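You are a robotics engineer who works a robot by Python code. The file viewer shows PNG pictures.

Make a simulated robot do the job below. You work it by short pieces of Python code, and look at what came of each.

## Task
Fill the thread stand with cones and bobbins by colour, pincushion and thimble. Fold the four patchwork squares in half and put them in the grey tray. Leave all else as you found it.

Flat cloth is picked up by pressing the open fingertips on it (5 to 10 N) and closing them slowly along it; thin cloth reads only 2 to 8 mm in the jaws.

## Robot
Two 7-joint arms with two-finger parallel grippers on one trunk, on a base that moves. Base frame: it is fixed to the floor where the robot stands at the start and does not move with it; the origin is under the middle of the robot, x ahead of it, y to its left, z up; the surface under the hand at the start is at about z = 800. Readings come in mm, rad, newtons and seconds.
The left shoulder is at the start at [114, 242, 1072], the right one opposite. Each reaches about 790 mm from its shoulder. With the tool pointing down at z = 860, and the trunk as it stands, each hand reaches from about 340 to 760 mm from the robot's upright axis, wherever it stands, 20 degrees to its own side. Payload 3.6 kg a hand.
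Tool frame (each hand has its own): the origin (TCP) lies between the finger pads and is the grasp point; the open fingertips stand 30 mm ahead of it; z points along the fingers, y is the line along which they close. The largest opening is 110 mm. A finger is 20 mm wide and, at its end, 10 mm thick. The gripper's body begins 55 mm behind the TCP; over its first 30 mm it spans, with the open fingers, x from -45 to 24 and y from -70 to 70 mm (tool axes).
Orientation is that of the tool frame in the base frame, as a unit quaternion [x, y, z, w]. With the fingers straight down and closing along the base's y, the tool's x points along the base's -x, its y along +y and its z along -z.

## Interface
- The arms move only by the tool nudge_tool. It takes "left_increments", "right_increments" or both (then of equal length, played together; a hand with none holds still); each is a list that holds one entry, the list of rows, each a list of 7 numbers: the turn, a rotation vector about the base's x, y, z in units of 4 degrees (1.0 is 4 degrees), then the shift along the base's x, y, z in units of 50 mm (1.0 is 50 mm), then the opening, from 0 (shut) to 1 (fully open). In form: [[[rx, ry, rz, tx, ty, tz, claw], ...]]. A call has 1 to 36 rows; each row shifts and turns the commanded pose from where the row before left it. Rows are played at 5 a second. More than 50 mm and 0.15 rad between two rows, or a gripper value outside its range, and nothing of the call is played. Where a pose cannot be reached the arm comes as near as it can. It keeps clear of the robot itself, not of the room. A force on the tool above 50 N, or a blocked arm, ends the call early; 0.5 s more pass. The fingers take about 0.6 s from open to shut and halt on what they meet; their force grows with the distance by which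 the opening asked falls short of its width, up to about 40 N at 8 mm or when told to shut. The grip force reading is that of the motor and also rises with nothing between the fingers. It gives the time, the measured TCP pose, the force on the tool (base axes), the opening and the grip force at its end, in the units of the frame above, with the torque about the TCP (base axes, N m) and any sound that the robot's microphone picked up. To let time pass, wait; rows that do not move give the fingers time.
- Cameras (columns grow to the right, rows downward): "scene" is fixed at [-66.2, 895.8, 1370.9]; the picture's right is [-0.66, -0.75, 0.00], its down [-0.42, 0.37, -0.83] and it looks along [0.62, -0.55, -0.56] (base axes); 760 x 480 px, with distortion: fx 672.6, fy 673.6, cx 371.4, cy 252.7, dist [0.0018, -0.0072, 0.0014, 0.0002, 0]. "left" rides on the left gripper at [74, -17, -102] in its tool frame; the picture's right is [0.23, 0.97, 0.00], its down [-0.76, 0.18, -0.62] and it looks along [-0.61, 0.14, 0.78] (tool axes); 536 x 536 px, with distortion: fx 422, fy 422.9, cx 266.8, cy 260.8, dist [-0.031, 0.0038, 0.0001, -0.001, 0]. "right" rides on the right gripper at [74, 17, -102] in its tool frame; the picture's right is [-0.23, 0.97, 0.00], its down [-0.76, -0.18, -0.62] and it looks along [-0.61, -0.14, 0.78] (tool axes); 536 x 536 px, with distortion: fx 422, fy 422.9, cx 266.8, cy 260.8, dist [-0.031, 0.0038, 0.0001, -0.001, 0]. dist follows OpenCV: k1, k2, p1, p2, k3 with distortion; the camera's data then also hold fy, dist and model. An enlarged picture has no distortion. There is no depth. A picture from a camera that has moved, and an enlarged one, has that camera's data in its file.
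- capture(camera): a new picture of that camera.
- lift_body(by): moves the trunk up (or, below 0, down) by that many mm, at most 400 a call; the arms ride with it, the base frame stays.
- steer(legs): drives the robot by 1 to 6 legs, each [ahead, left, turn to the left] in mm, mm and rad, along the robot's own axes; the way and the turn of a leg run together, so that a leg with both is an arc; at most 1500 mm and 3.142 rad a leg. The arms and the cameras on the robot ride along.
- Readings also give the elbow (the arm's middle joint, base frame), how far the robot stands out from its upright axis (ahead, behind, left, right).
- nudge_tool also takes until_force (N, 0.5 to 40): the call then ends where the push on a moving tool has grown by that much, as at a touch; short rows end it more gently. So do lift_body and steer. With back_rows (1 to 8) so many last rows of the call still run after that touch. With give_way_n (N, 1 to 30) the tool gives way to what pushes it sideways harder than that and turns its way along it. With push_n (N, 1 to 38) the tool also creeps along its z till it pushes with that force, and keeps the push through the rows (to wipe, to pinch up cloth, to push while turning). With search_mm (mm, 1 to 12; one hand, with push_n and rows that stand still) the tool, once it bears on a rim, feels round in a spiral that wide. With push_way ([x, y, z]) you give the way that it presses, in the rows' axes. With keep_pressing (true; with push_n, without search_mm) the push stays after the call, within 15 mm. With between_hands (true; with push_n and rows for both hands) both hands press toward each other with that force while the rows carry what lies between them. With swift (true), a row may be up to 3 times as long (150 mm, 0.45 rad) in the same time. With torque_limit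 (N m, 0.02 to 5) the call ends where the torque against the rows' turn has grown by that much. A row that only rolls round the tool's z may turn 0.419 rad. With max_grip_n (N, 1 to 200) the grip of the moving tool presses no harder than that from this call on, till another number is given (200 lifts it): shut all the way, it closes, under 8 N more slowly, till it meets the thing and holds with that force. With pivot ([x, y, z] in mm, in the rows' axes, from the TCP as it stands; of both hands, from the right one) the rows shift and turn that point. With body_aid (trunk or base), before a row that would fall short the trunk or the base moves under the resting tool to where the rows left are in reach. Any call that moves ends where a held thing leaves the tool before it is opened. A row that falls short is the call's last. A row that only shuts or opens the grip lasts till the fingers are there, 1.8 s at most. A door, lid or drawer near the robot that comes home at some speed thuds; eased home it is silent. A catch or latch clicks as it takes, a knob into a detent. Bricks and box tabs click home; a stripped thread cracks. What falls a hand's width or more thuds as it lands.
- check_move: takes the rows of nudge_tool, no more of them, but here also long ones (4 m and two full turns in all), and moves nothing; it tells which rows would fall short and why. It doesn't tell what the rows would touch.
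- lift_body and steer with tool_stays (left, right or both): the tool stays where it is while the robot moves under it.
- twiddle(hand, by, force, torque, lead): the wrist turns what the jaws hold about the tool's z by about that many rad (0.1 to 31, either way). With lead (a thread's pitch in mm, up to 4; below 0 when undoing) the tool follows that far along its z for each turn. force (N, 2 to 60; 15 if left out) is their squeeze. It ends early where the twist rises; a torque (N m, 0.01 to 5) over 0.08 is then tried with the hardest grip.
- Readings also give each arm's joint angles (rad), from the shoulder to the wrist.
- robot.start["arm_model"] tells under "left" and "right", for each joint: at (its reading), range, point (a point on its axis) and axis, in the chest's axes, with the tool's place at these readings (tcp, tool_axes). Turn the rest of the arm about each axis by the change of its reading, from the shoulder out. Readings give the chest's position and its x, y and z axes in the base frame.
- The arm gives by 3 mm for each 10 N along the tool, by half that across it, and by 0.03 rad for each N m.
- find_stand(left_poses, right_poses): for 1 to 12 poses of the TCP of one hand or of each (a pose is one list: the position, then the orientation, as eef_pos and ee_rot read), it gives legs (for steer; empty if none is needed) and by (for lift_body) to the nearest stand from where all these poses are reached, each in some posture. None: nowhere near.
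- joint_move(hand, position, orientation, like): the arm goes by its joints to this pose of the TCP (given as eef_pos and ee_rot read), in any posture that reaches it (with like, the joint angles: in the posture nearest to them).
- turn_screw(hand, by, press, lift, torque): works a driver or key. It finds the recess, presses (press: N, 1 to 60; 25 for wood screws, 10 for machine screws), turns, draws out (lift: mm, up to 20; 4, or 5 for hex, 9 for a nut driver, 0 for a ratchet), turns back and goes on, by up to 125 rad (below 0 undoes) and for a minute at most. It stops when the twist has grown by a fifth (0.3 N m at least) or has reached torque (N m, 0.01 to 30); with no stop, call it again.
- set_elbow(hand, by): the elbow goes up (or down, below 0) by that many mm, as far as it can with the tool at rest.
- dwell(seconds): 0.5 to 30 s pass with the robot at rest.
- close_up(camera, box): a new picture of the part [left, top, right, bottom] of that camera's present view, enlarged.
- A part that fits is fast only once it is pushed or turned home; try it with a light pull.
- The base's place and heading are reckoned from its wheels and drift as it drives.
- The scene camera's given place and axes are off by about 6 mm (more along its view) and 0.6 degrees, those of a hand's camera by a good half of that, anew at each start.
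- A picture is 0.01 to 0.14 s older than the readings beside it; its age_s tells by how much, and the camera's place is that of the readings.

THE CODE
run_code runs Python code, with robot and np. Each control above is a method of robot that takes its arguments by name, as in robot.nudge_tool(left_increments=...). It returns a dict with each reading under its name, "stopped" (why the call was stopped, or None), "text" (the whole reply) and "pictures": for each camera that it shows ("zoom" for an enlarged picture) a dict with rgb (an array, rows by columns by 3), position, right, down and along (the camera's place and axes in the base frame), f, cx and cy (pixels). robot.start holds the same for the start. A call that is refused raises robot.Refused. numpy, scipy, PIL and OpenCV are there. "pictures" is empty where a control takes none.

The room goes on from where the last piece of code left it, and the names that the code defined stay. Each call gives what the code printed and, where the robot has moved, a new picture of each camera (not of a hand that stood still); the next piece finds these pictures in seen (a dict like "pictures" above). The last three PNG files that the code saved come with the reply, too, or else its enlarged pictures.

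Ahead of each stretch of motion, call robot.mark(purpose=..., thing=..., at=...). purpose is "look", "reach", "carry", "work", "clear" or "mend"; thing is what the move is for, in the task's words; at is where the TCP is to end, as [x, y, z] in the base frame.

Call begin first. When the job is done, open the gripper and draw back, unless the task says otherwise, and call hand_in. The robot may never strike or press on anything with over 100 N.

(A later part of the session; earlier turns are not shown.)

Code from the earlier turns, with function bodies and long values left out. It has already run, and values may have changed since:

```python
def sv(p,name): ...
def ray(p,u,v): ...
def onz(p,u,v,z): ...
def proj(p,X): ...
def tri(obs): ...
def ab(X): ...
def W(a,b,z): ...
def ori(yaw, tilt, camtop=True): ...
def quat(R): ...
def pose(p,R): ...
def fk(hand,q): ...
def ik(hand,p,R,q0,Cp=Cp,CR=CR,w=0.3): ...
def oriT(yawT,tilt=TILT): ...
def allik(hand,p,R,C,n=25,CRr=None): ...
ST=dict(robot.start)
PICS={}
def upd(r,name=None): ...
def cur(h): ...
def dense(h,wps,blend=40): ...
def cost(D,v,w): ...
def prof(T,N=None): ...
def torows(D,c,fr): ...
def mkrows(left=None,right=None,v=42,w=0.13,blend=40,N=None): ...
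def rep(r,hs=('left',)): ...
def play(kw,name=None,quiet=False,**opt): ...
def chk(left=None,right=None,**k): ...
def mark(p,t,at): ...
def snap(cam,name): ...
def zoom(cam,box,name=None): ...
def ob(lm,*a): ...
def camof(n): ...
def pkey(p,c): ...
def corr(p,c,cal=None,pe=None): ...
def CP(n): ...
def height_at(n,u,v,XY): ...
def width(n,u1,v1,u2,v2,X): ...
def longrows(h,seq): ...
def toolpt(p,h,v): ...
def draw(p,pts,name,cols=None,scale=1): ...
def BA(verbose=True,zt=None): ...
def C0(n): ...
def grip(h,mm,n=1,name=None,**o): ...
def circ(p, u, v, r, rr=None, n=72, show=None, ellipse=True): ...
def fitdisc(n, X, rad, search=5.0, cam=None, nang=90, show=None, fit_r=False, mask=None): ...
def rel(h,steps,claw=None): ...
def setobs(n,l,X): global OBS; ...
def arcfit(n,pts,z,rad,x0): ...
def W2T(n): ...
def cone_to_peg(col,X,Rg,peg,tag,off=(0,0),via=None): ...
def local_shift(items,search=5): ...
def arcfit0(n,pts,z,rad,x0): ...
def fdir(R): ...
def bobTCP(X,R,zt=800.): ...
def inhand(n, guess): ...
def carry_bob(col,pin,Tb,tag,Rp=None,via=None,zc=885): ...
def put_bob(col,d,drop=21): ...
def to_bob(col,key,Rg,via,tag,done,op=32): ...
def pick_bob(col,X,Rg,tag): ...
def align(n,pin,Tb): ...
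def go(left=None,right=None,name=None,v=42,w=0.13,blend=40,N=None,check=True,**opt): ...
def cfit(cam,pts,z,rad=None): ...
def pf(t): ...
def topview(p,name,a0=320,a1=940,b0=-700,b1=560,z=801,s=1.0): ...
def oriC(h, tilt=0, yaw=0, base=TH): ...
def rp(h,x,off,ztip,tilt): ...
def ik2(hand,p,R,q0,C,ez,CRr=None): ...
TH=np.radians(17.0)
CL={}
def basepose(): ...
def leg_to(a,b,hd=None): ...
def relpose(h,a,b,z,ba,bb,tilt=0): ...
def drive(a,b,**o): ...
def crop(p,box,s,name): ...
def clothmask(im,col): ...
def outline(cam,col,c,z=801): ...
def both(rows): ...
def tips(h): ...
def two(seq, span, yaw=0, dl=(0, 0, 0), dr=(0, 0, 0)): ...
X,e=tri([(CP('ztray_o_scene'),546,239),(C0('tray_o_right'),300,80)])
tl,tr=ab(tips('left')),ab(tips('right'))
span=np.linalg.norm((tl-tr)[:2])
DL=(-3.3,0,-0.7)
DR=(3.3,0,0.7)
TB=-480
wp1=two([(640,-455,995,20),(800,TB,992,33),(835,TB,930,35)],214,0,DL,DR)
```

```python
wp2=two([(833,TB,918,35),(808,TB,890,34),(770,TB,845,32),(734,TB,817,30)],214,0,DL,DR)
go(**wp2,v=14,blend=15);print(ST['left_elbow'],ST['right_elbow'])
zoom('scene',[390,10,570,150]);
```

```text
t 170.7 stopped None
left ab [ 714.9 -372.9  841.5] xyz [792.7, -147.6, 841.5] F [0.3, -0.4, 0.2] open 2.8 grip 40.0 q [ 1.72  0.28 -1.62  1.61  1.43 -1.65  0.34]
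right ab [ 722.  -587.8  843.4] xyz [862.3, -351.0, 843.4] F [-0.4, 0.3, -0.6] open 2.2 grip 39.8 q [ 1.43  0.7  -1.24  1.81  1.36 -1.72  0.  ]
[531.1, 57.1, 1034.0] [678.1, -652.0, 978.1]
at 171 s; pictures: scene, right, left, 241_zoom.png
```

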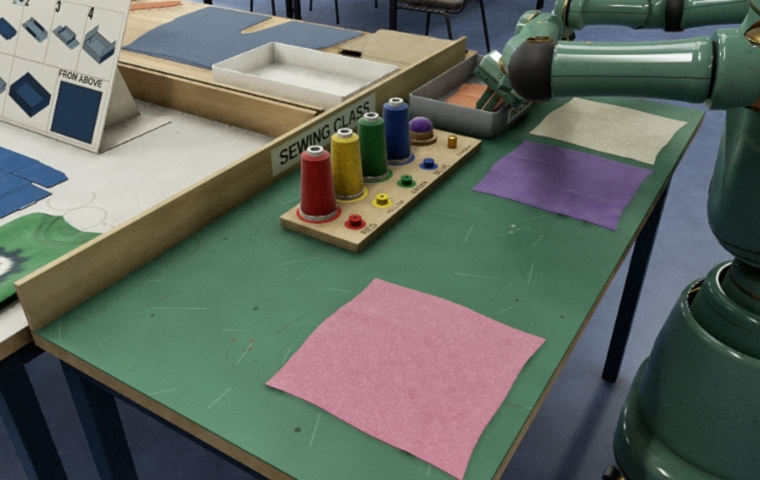

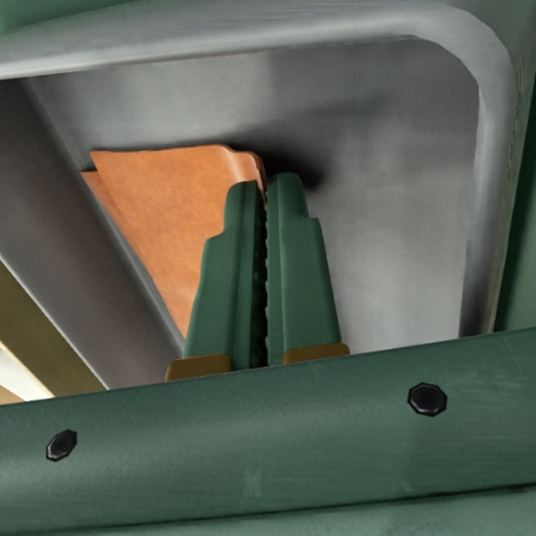

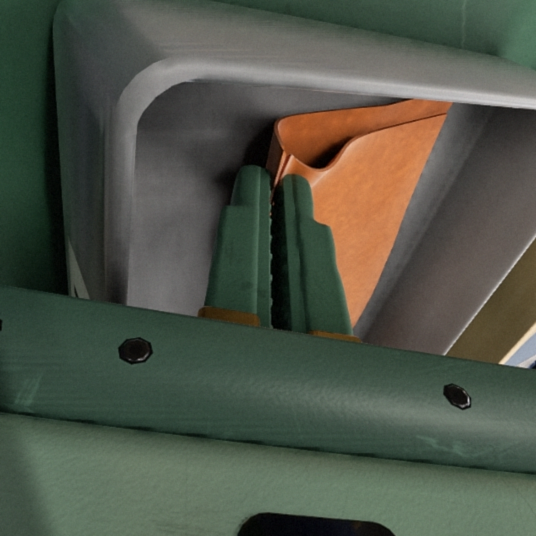

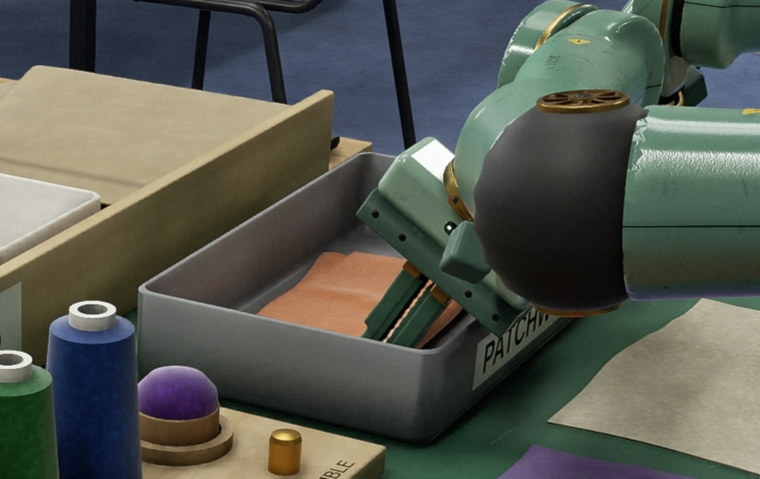

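```python
cw=CL['white'].mean(0)
mark('clear','orange patchwork square',two([(715,TB,890,25)],214,0,DL,DR)['left'][0][0])
go(**two([(729,TB,818,30,18)],214,0,DL,DR),N=3,quiet=True)
wp=two([(708,TB,885,24,20),(620,-495,925,10,36),(cw[0]+5,cw[1],925,0,44)],210,0,(-2,0,0),(2,0,0))
mark('reach','white patchwork square',wp['left'][-1][0])
go(**wp,v=34,blend=[20,40])
snap('left','hov_w');snap('right','hov_w');print(ST['left_elbow'],ST['right_elbow'])
zoom('scene',[390,10,570,150]);
```

```text
t 174.3 stopped None
left ab [ 492.3 -404.   954.7] xyz [588.9, -242.4, 954.7] F [0.0, 0.1, -0.1] open 43.1 grip 0.0 q [ 2.12  0.23 -1.59  2.    2.41 -1.82  0.76]
right ab [ 496.8 -613.4  954.7] xyz [654.4, -441.4, 954.7] F [0.1, -0.4, -0.8] open 43.1 grip 0.1 q [ 1.95  0.99 -1.4   2.34  2.52 -2.11  0.52]
[528.0, 40.1, 1157.2] [652.9, -728.1, 1097.9]
at 174 s; pictures: scene, right, left, 249_zoom.png
```

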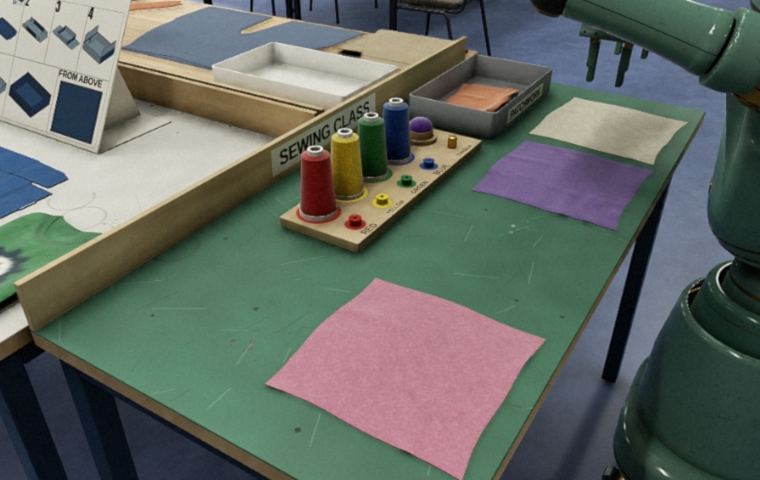

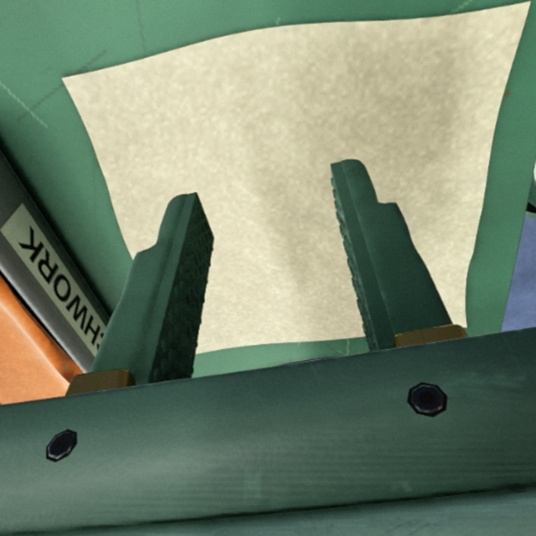

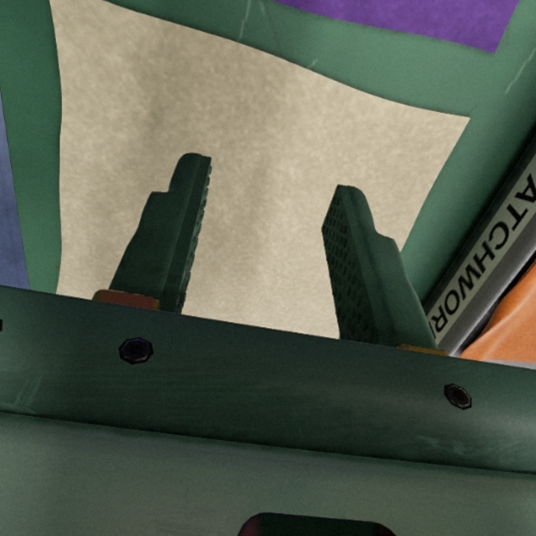

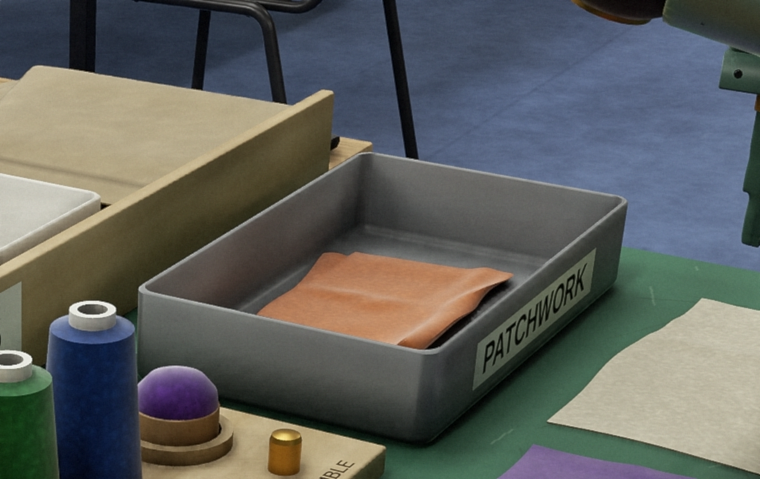

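```python
zoom('scene',[435,70,530,122],'zt1_scene')
p=CP('zt1_scene')
for nme,cam in(('scene',CP('z3')),('left',C0('hov_w_left')),('right',C0('hov_w_right'))):
    print(nme);outline(cam,'white',cw)
sv(p,'c.png')
topview(C0('hov_w_left'),'a.png',330,760,-700,-320,s=1.3);topview(C0('hov_w_right'),'b.png',330,760,-700,-320,s=1.3);
```

```text
scene
  near/far by b: [(110, 373.7, 623.2, 498.5), (80, 376.2, 622.7, 499.5), (40, 374.7, 623.7, 499.2), (0, 370.2, 625.2, 497.7), (-40, 368.7, 620.7, 494.7), (-80, 364.2, 614.7, 489.5), (-110, 358.7, 610.7, 484.7)]
  left/right at middle: -383.4 -638.9
left
  near/far by b: [(110, 369.2, 618.2, 493.7), (80, 371.2, 616.7, 494.0), (40, 367.7, 617.2, 492.5), (-80, 358.2, 599.7, 479.0)]
  left/right at middle: -383.4 -602.4
right
  near/far by b: [(-40, 366.2, 620.2, 493.2), (-80, 361.7, 612.7, 487.2), (-110, 355.2, 609.2, 482.2)]
  left/right at middle: -392.4 -646.9
at 174 s; pictures: c.png, a.png, b.png
```

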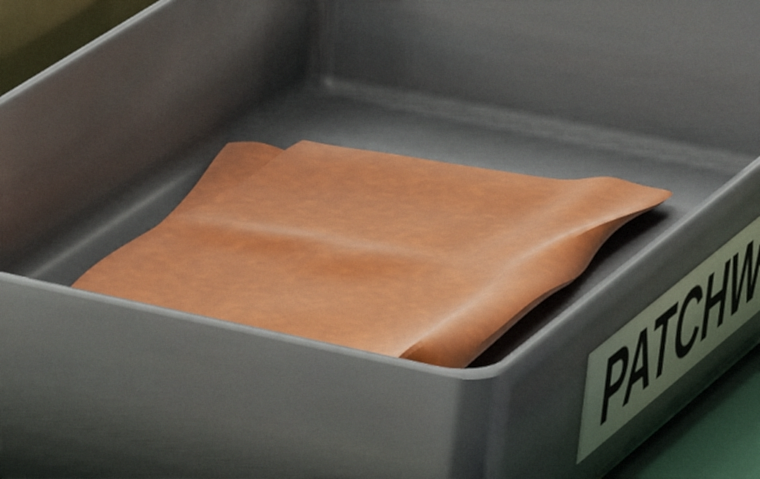

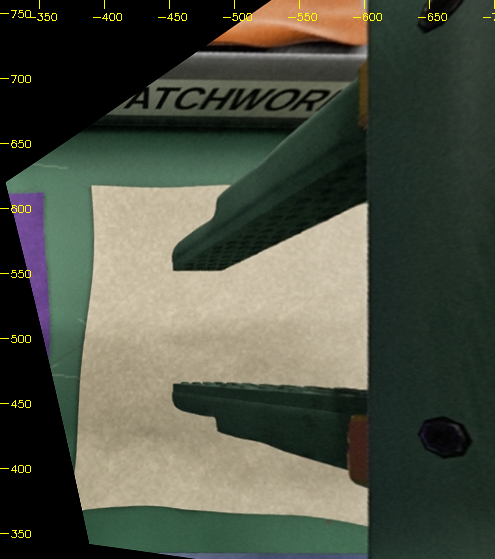

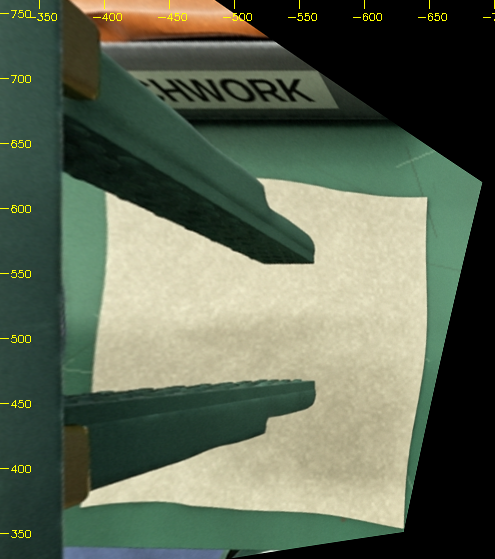

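```python
print('orange corners',ab(onz(p,228,142,805)),ab(onz(p,302,140,807)),'fold end',ab(onz(p,672,192,812)))
def pinch(col,L,Rr_,yaw):
    PL=W(L[0],L[1],833.5);PR=W(Rr_[0],Rr_[1],835)
    mark('reach',col+' patchwork square',PL-[0,0,4])
    go(left=[(PL,oriC('left',0,yaw,TH),44)],right=[(PR,oriC('right',0,yaw,TH),44)],v=30,quiet=True)
    mark('work',col+' patchwork square',PL-[0,0,4])
    r=play(both([[0,0,0,0,0,0,0.4]]*4),push_n=7)
    assert min(ST['left_contact_force'][2],ST['right_contact_force'][2])>4
    r=play(both([[0,0,0,0,0,0,float(x)] for x in np.r_[np.linspace(0.36,0,10),0]]),push_n=7)
    zoom('left',[215,115,345,245]);zoom('right',[200,120,330,250])
pinch('white',(491.6,-405),(480.2,-624.5),-3)
```

```text
orange corners [ 860.96 -574.9   805.  ] [ 840.6  -583.09  807.  ] fold end [ 725.17 -587.09  812.  ]
t 176.9 stopped None
left ab [ 492.  -405.3  829.6] xyz [589.0, -243.7, 829.6] F [1.2, 2.0, 6.5] open 43.1 grip 0.0 q [ 1.81  0.21 -1.72  2.    2.01 -1.73  0.71]
right ab [ 479.5 -624.7  831.5] xyz [641.2, -457.2, 831.5] F [-0.6, -1.5, 10.3] open 43.1 grip 0.0 q [ 1.52  1.05 -1.44  2.42  1.99 -1.95  0.47]
t 180.8 stopped stopped in row 9 (left hand): the held thing left the tool; the commanded pose is now the measured one
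left ab [ 490.4 -405.8  829.5] xyz [587.6, -244.7, 829.5] F [-0.5, -0.8, 1.6] open 3.9 grip 1.7 q [ 1.81  0.21 -1.72  2.01  2.02 -1.73  0.71]
right ab [ 478.6 -624.6  831.7] xyz [640.3, -457.4, 831.7] F [-0.6, -0.3, 1.3] open 3.6 grip 0.9 q [ 1.52  1.06 -1.44  2.42  2.   -1.94  0.47]
at 181 s; pictures: scene, right, left, 256_zoom.png, 257_zoom.png
```

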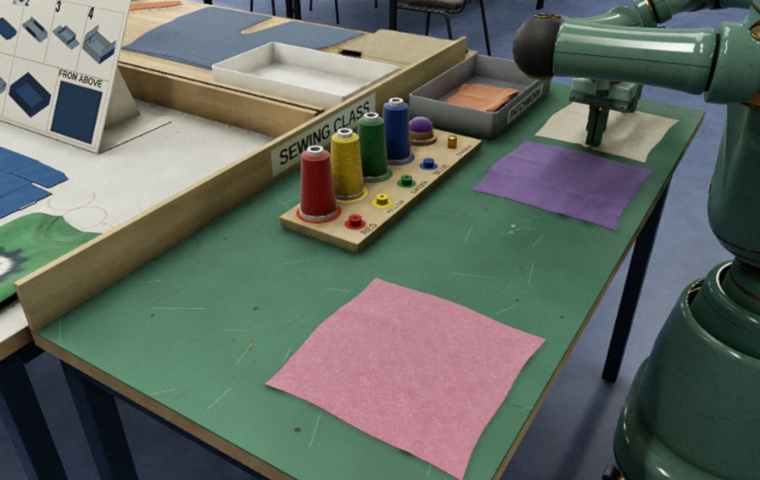

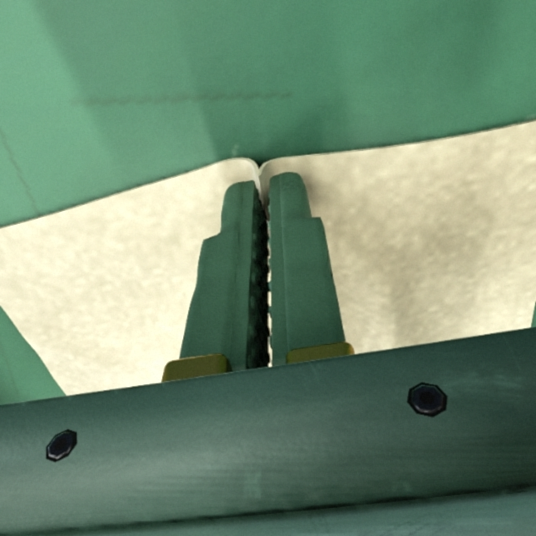

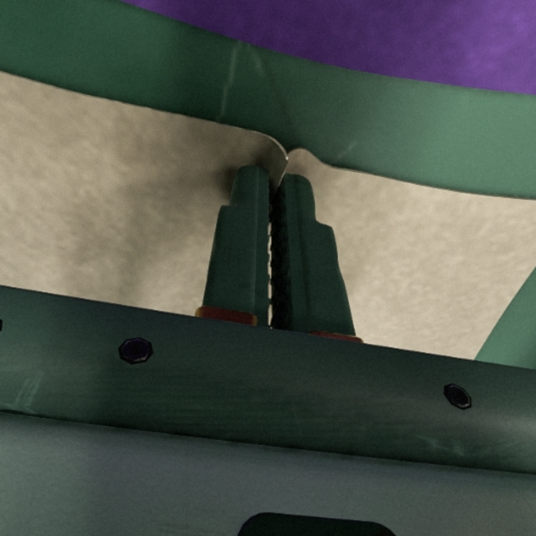

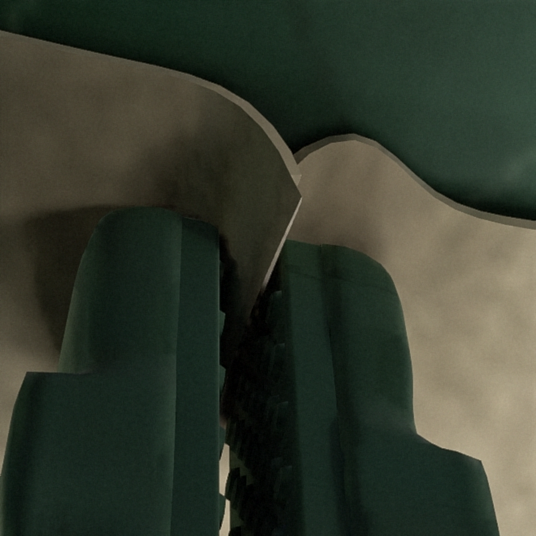

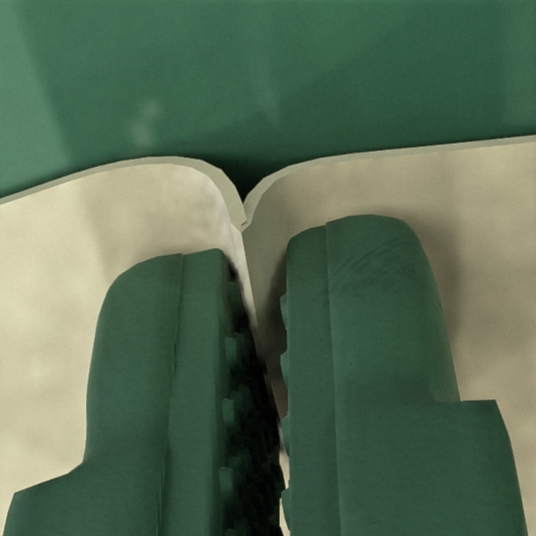

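```python
r=play(both([[0,0,0,0,0,0,0.0]]*2),push_n=6)
zoom('left',[215,115,345,245]);zoom('right',[200,120,330,250]);
```

```text
t 181.8 stopped None
left ab [ 490.4 -405.9  829.2] xyz [587.7, -244.8, 829.2] F [-0.7, 0.2, 6.4] open 2.2 grip 40.1 q [ 1.81  0.21 -1.72  2.    2.01 -1.73  0.71]
right ab [ 478.6 -624.6  831.5] xyz [640.3, -457.4, 831.5] F [-0.7, -0.5, 6.0] open 2.2 grip 40.2 q [ 1.52  1.06 -1.44  2.42  2.   -1.94  0.47]
at 182 s; pictures: scene, 260_zoom.png, 261_zoom.png
```

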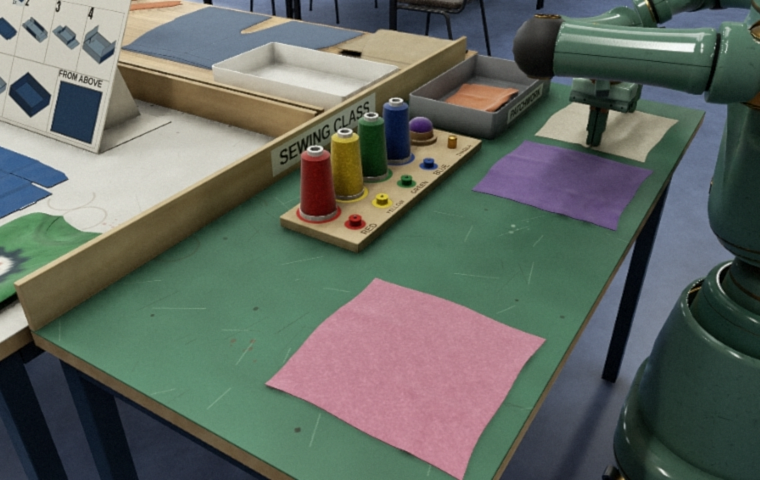

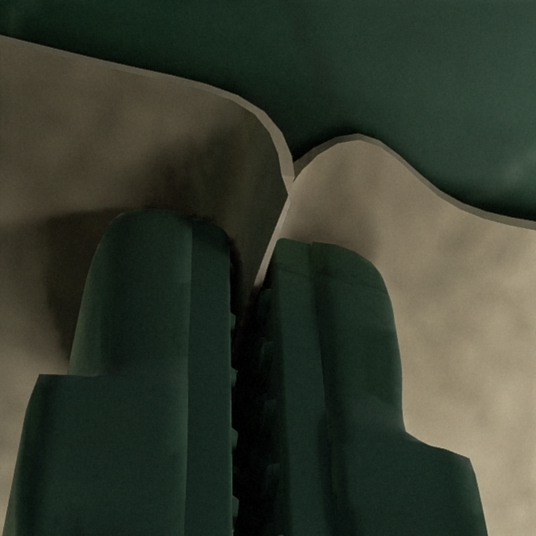

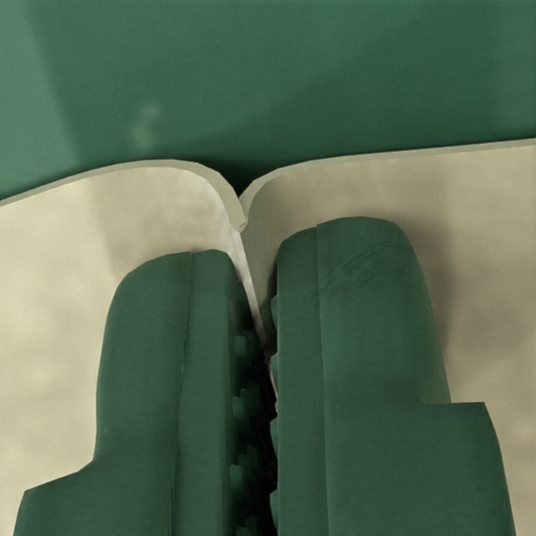

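```python
tl,tr=ab(tips('left')),ab(tips('right'));span=np.linalg.norm((tl-tr)[:2]);m=(tl+tr)/2;print(tl,tr,span,m)
SP=span-3
w0=two([(m[0]+3,m[1],905,0)],SP,-2,(-1,0,-1),(1,0,1))
w1=two([(545,-505,998,12),(660,-490,1000,22),(795,TB,994,33),(826,TB,936,35)],SP,0,DL,DR)
wp={h:w0[h]+w1[h] for h in w0}
mark('work','white patchwork square',w1['left'][0][0])
go(**{h:wp[h][:2] for h in wp},v=28,blend=40)
print(ST['left_opening'],ST['right_opening']);assert min(ST['left_opening'],ST['right_opening'])>1.5
snap('left','hang_w');snap('right','hang_w');zoom('scene',[520,0,680,140],'zhang_w_scene');
```

```text
[ 490.41 -405.88  799.2 ] [ 478.67 -624.63  801.5 ] 219.06783750663814 [ 484.54 -515.26  800.35]
t 185.0 stopped None
left ab [ 536.5 -396.8 1023.9] xyz [629.1, -222.6, 1023.9] F [0.1, -0.2, -0.3] open 2.2 grip 40.2 q [ 2.27  0.26 -1.55  1.92  2.42 -1.91  0.71]
right ab [ 543.6 -612.4 1025.7] xyz [698.9, -426.7, 1025.7] F [0.1, 0.0, -0.8] open 2.2 grip 39.8 q [ 2.08  0.93 -1.33  2.22  2.54 -2.22  0.52]
2.2 2.2
at 186 s; pictures: scene, right, left, 267_zoom.png
```

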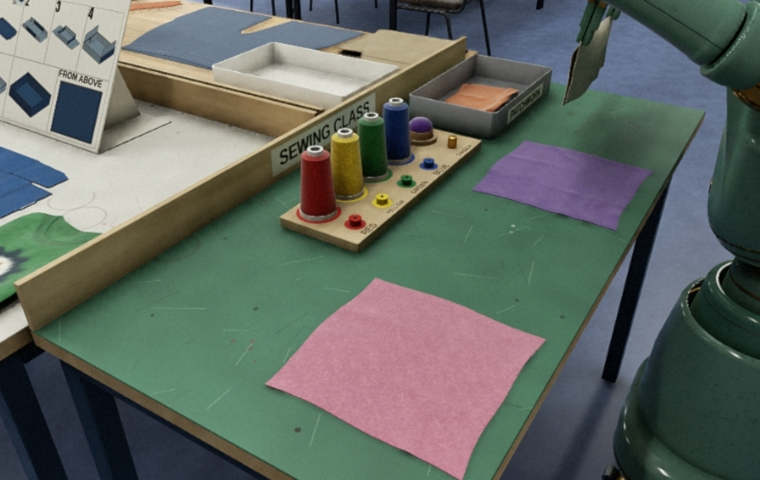

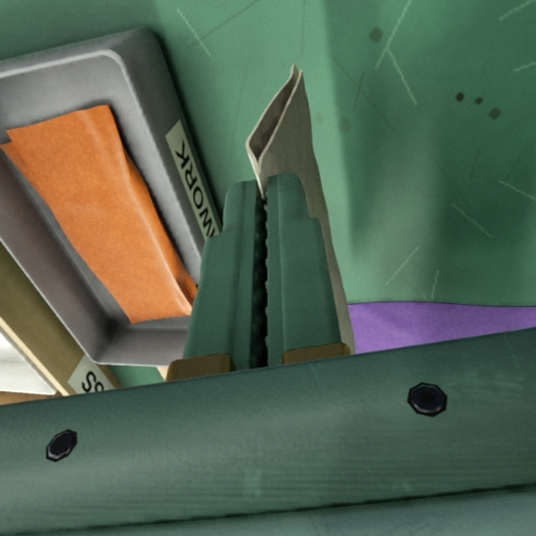

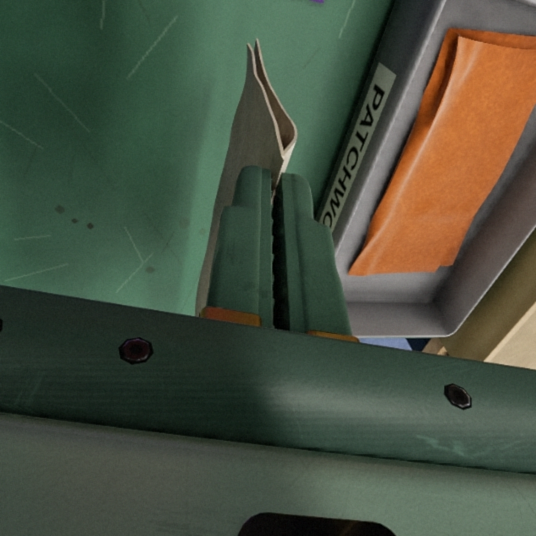

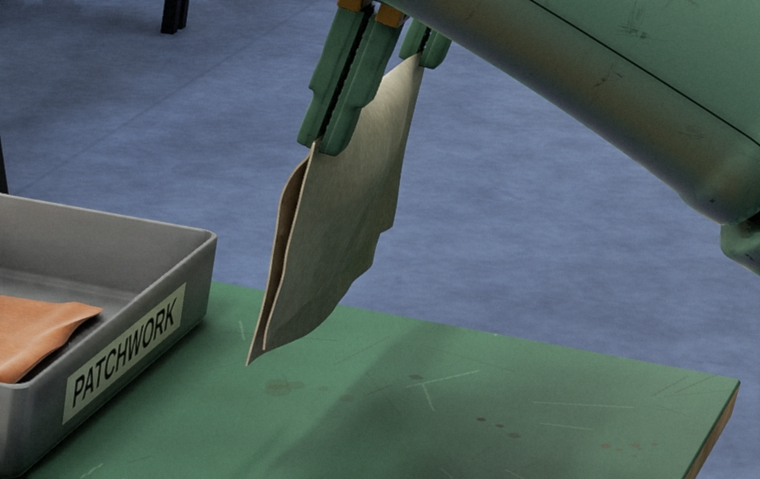

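```python
a=topview(C0('hang_w_left'),'a.png',630,920,-690,-280,z=806,s=1.8);b=topview(C0('hang_w_right'),'b.png',630,920,-690,-280,z=806,s=1.8)
print('rim by right cam',[ab(onz(C0('hang_w_right'),u,v,858))[:2].round(0) for u,v in[(118,46),(0,77),(168,215),(95,363),(0,240)]])
print('rim by left cam',[ab(onz(C0('hang_w_left'),u,v,858))[:2].round(0) for u,v in[(447,336),(360,336),(536,232),(445,3),(350,213)]])
```

```text
rim by right cam [array([ 666., -652.]), array([ 764., -651.]), array([ 682., -528.]), array([ 864., -328.]), array([ 868., -517.])]
rim by left cam [array([ 849., -640.]), array([ 733., -638.]), array([ 865., -487.]), array([ 668., -331.]), array([ 662., -485.])]
at 186 s; pictures: a.png, b.png
```

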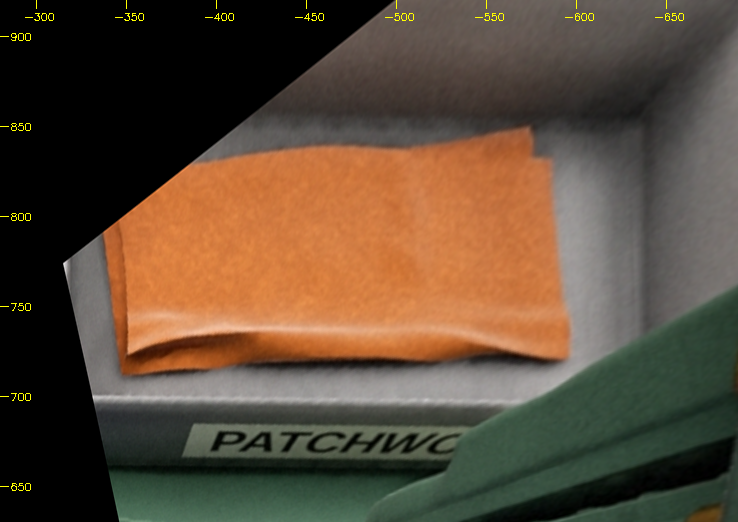

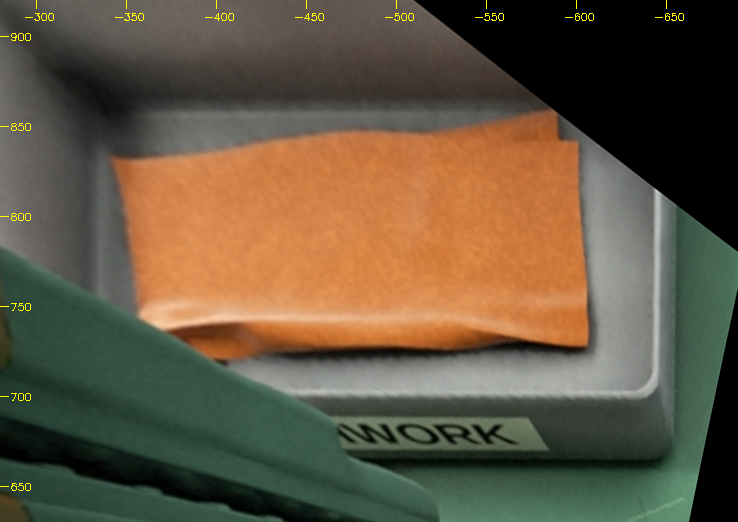

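```python
TB=-487
def lay(col,SP,dz,da,via):
    seq=via+[(795+da,TB,994,33),(833+da,TB,935+dz,35)]
    end=[(831+da,TB,918+dz,35),(807+da,TB,890+dz,33),(770+da,TB,846+dz,29),(735+da,TB,820+dz,25)]
    mark('carry',col+' patchwork square',two(end,SP,0,DL,DR)['left'][-1][0])
    go(**two(seq,SP,0,DL,DR),v=32,blend=[70]*len(via)+[40],quiet=True)
    print(ST['left_opening'],ST['right_opening'],ST['left_contact_force'],ST['right_contact_force'])
    zoom('scene',[390,10,570,150])
    go(**two(end,SP,0,DL,DR),v=14,blend=15)
    snap('left','lay_'+col);snap('right','lay_'+col);zoom('scene',[390,10,570,150])
    return end[-1]
e=lay('white',SP,6,-5,[(660,-492,1000,22)])
```

```text
2.2 2.2 [-0.1, -0.2, 0.2] [0.4, -0.3, -0.3]
t 191.9 stopped None
left ab [ 713.5 -379.3  851.9] xyz [793.2, -154.1, 851.9] F [0.3, 0.0, 0.0] open 2.2 grip 40.0 q [ 1.74  0.25 -1.59  1.54  1.56 -1.69  0.28]
right ab [ 720.5 -595.   853.5] xyz [863.0, -358.3, 853.5] F [0.5, -0.4, -0.7] open 2.2 grip 40.1 q [ 1.42  0.68 -1.16  1.76  1.49 -1.84 -0.02]
at 192 s; pictures: scene, right, left, 271_zoom.png, 276_zoom.png
```

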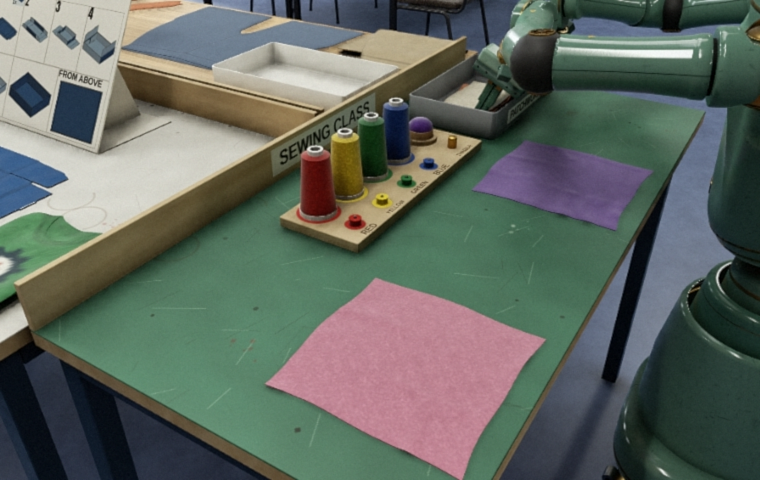

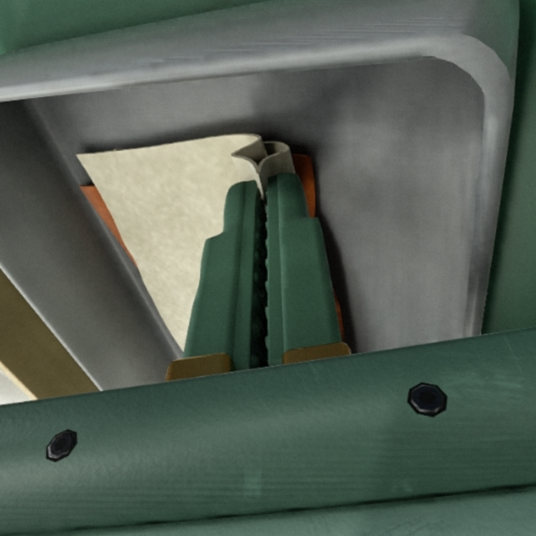

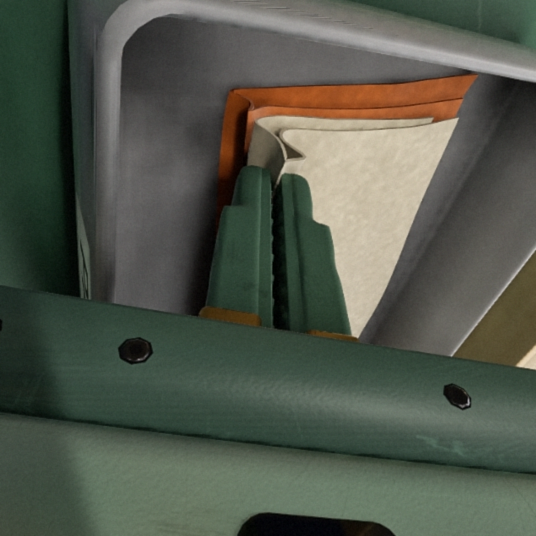

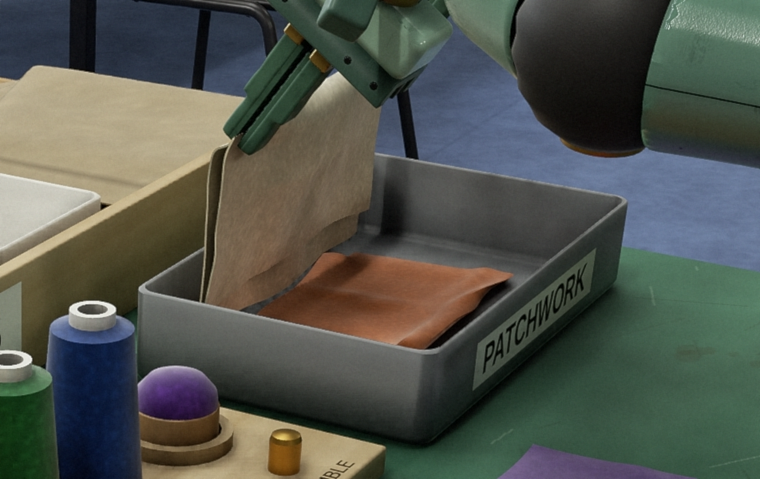

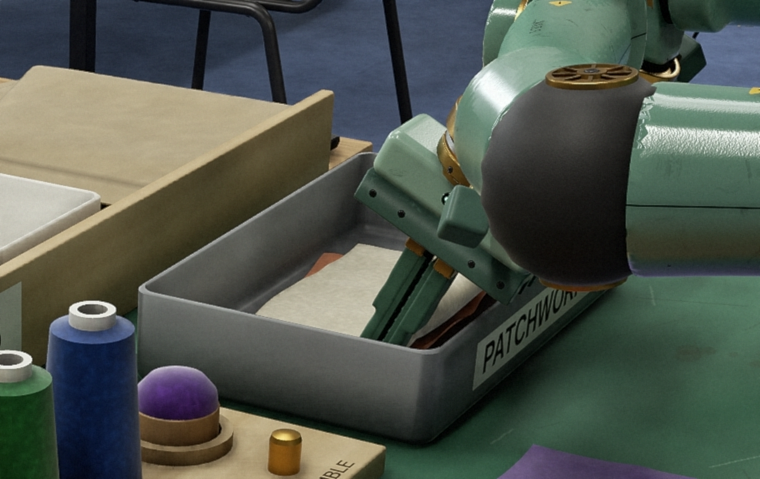

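```python
cp=CL['purple'].mean(0)
def release(col,a,z,SP,nxt,ncol):
    go(**two([(a,TB,z,26)],SP,0,DL,DR),N=3,quiet=True)
    print(ST['left_contact_force'],ST['right_contact_force']);snap('left','rel_'+col);snap('right','rel_'+col)
    mark('clear',col+' patchwork square',two([(a-15,TB,890,22)],SP,0,DL,DR)['left'][0][0])
    play(both([[0,0,0,0,0,0,18/110]]),quiet=True)
    wp=two([(a-16,TB,892,21,20)],SP,0,DL,DR)
    w2=two(nxt,210,0,(-2,0,0),(2,0,0))
    if ncol: mark('reach',ncol+' patchwork square',w2['left'][-1][0])
    go(**{h:wp[h]+w2[h] for h in wp},v=36,blend=[20]+[60]*len(nxt))
release('white',719,827,SP,[(610,-420,930,10,36),(cp[0]+3,cp[1]-2,925,0,44)],'purple')
snap('left','hov_p');snap('right','hov_p');print(ST['left_elbow'],ST['right_elbow'])
zoom('scene',[435,65,530,122]);
for nme,cam in(('scene',CP('s_scene')),('left',C0('hov_p_left')),('right',C0('hov_p_right'))):
    print(nme);outline(cam,'purple',cp)
```

```text
[0.2, -0.1, 0.1] [-0.2, 0.0, 0.0]
t 196.4 stopped None
left ab [ 490.1 -121.3  955. ] xyz [504.1, 27.3, 955.0] F [-0.1, -0.1, -0.2] open 43.1 grip 0.2 q [ 2.1   1.24 -1.57  2.36  2.51 -2.07  0.27]
right ab [ 493.8 -331.7  955. ] xyz [569.2, -172.8, 955.0] F [0.4, -0.2, -0.8] open 43.1 grip 0.1 q [ 1.96  0.02 -1.45  1.8   2.4  -2.03  0.9 ]
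[292.0, 221.2, 1106.0] [685.1, -438.0, 1115.1]
scene
  near/far by b: [(110, 369.4, 615.9, 492.6), (80, 373.9, 615.9, 494.9), (40, 374.9, 612.9, 493.9), (0, 373.4, 622.9, 498.1), (-40, 374.4, 620.4, 497.4), (-80, 373.4, 614.4, 493.9), (-110, 369.9, 613.9, 491.9)]
  left/right at middle: -106.9 -353.9
left
  near/far by b: [(110, 363.9, 613.4, 488.6), (80, 368.4, 613.4, 490.9), (40, 368.9, 616.4, 492.6)]
  left/right at middle: -106.4 -322.9
right
  near/far by b: [(-40, 374.4, 625.9, 500.1), (-80, 372.9, 620.4, 496.6), (-110, 368.9, 619.4, 494.1)]
  left/right at middle: -114.9 -365.4
at 196 s; pictures: scene, right, left, 287_zoom.png
```

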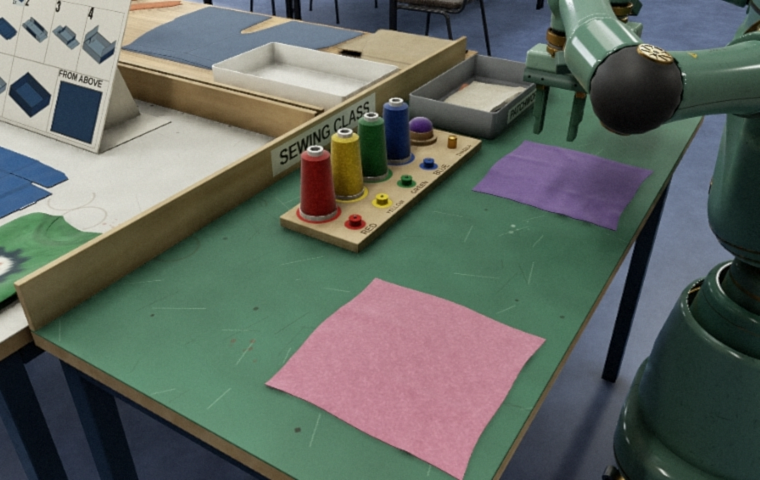

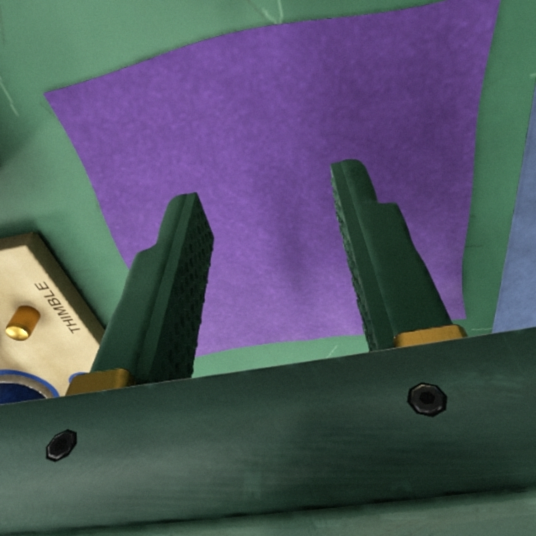

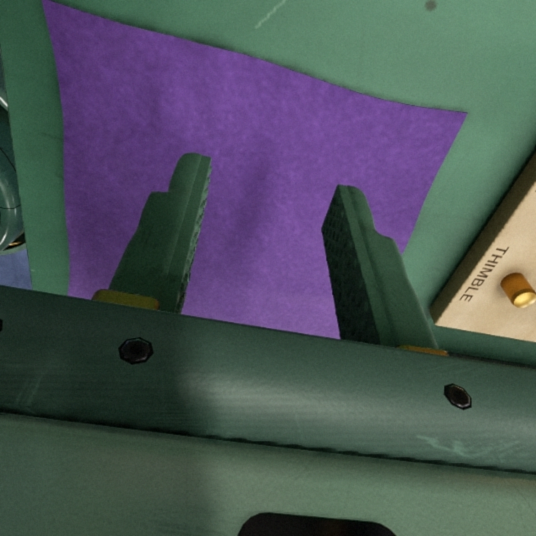

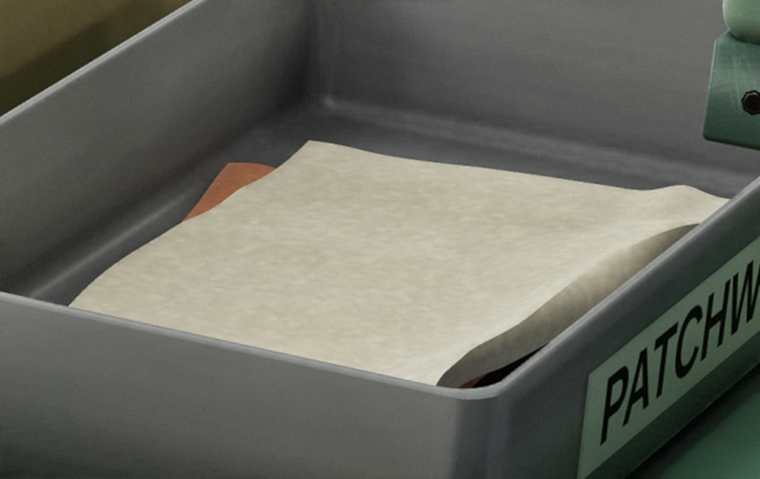

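```python
def pinch(col,L,Rr_,yaw):
    PL=W(L[0],L[1],833.5);PR=W(Rr_[0],Rr_[1],835)
    mark('reach',col+' patchwork square',PL-[0,0,4])
    go(left=[(PL,oriC('left',0,yaw,TH),44)],right=[(PR,oriC('right',0,yaw,TH),44)],v=30,quiet=True)
    mark('work',col+' patchwork square',PL-[0,0,4])
    r=play(both([[0,0,0,0,0,0,0.4]]*4),push_n=7)
    assert min(ST['left_contact_force'][2],ST['right_contact_force'][2])>4
    r=play(both([[0,0,0,0,0,0,float(x)] for x in np.r_[np.linspace(0.36,0.12,7),0,0]]),push_n=7)
    zoom('left',[215,115,345,245]);zoom('right',[200,120,330,250])
pinch('purple',(488.5,-128.5),(493,-343.5),0)
```

```text
t 198.9 stopped None
left ab [ 488.6 -128.8  829.7] xyz [504.9, 19.7, 829.7] F [0.7, 2.2, 11.2] open 43.1 grip 0.1 q [ 1.72  1.22 -1.66  2.38  1.95 -1.77  0.15]
right ab [ 492.9 -343.4  831.7] xyz [571.8, -184.3, 831.7] F [1.6, 1.4, 7.3] open 43.1 grip 0.3 q [ 1.66  0.06 -1.58  1.84  2.03 -1.95  0.84]
t 207.1 stopped None
left ab [ 487.7 -129.4  829.6] xyz [504.2, 18.8, 829.6] F [-2.7, -0.5, 7.0] open 5.0 grip 5.2 q [ 1.72  1.21 -1.66  2.38  1.96 -1.78  0.17]
right ab [ 492.9 -343.3  831.6] xyz [571.7, -184.2, 831.6] F [1.1, 1.0, 7.3] open 4.2 grip 7.4 q [ 1.66  0.05 -1.58  1.84  2.04 -1.95  0.84]
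at 207 s; pictures: scene, right, left, 293_zoom.png, 294_zoom.png
```

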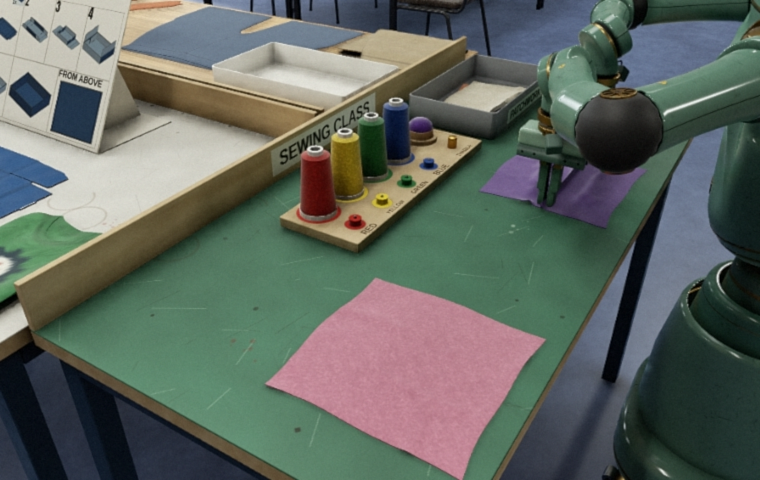

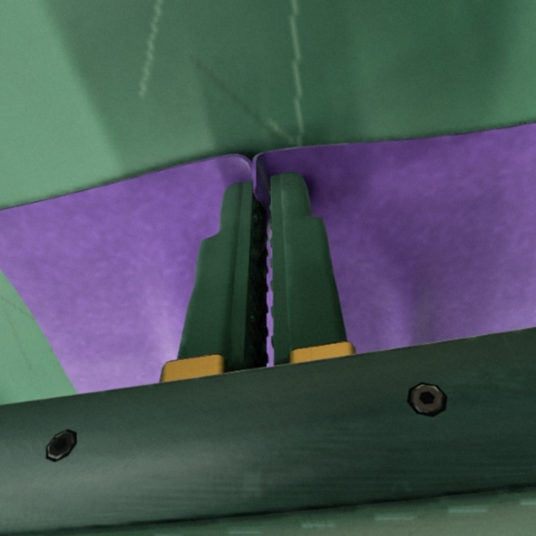

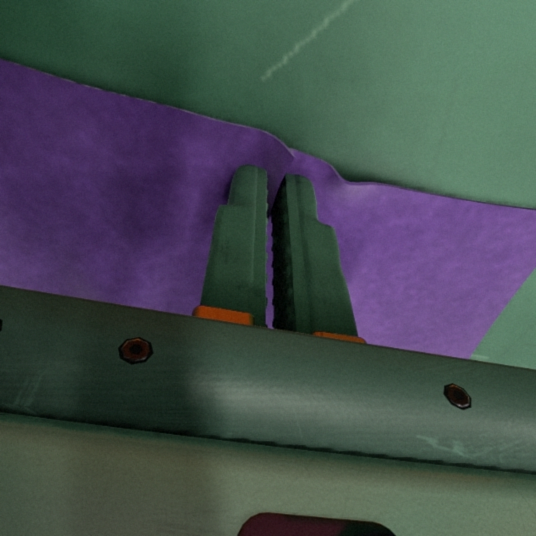

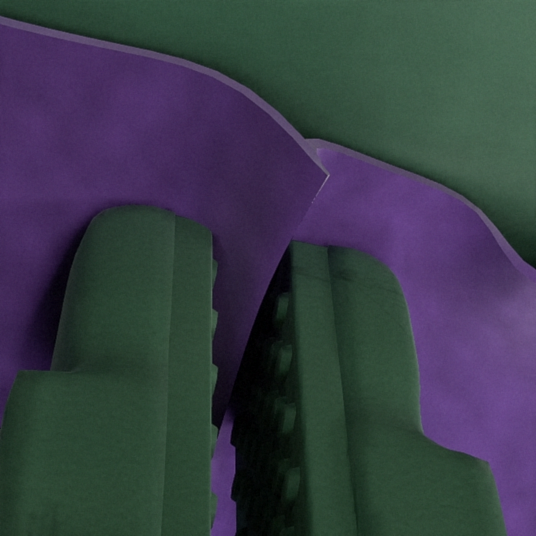

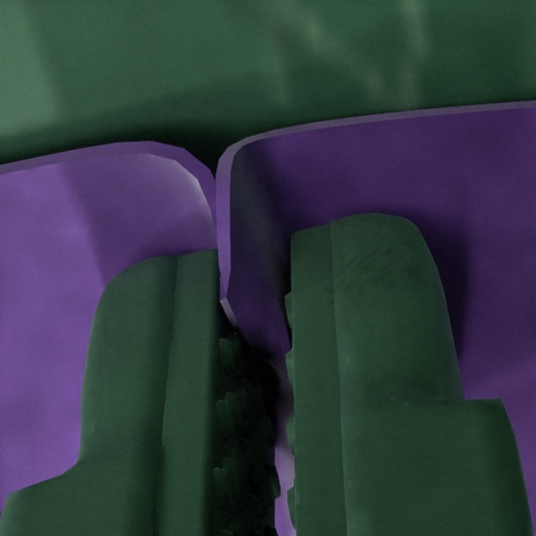

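```python
r=play(both([[0,0,0,0,0,0,0.0]]*2),push_n=6);print(r['text'][-300:])
zoom('left',[215,115,345,245]);zoom('right',[200,120,330,250]);
```

```text
t 207.7 stopped None
left ab [ 487.7 -129.4  829.7] xyz [504.2, 18.8, 829.7] F [-3.0, -1.2, 4.7] open 4.8 grip 5.0 q [ 1.72  1.21 -1.66  2.38  1.96 -1.78  0.16]
right ab [ 492.9 -342.9  831.7] xyz [571.6, -183.8, 831.7] F [0.5, -0.3, 4.9] open 4.2 grip 6.3 q [ 1.66  0.05 -1.58  1.84  2.04 -1.95  0.84]
about the tool's z of: [3.142, -4.189]
trunk travel left (down, up): [-191.0, 572.0]
robot x, y, heading: [218.1, -350.1, 0.295]
stands out: [480.0, 320.0, 590.0, 300.0]
chest position: [306.8, -325.1, 1078.1]
chest axes: [[0.9233, 0.2814, -0.2613], [-0.2915, 0.9566, 0.0001], [0.25, 0.0761, 0.9653]]
at 208 s; pictures: scene, 297_zoom.png, 298_zoom.png
```

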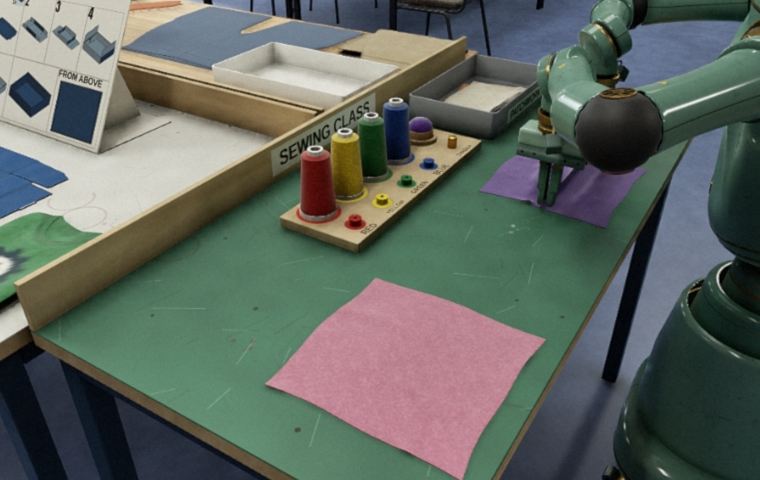

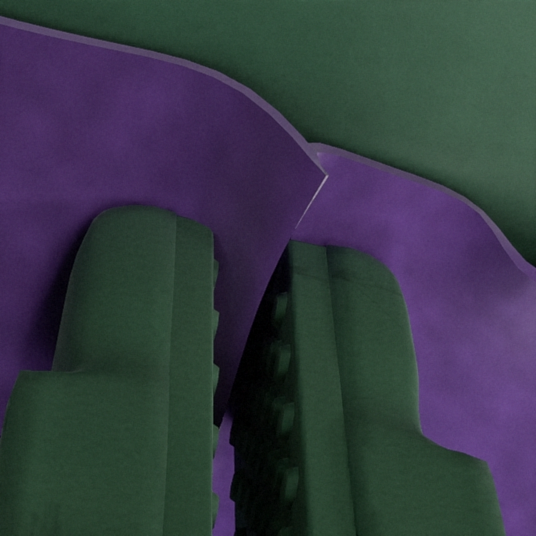

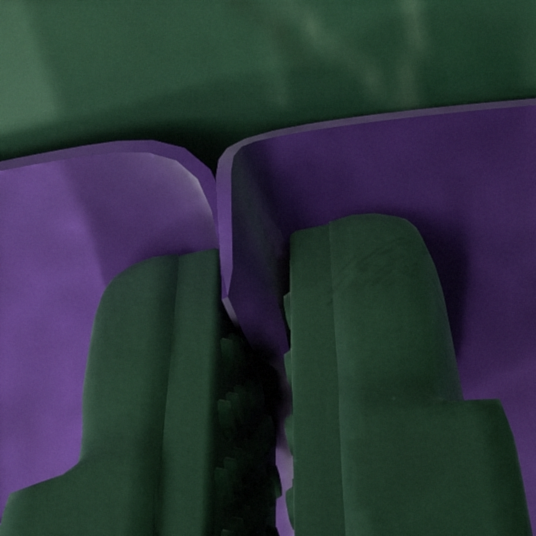

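```python
r=play(both([[0,0,0,0,0,0,0.0]]*3),max_grip_n=35);print(r['text'][-200:])
```

```text
t 208.4 stopped None
left ab [ 487.5 -129.4  829.6] xyz [504.0, 18.8, 829.6] F [-2.6, -2.1, 6.7] open 2.2 grip 34.3 q [ 1.72  1.21 -1.66  2.38  1.96 -1.78  0.16]
right ab [ 492.6 -343.2  831.6] xyz [571.4, -184.2, 831.6] F [0.7, 2.3, 6.9] open 2.2 grip 39.6 q [ 1.66  0.06 -1.58  1.84  2.03 -1.95  0.84]
ading: [218.1, -350.1, 0.296]
stands out: [480.0, 320.0, 590.0, 300.0]
chest position: [306.5, -325.0, 1078.3]
chest axes: [[0.9234, 0.2816, -0.2609], [-0.2917, 0.9565, 0.0], [0.2496, 0.0761, 0.9654]]
at 209 s; pictures: scene
```

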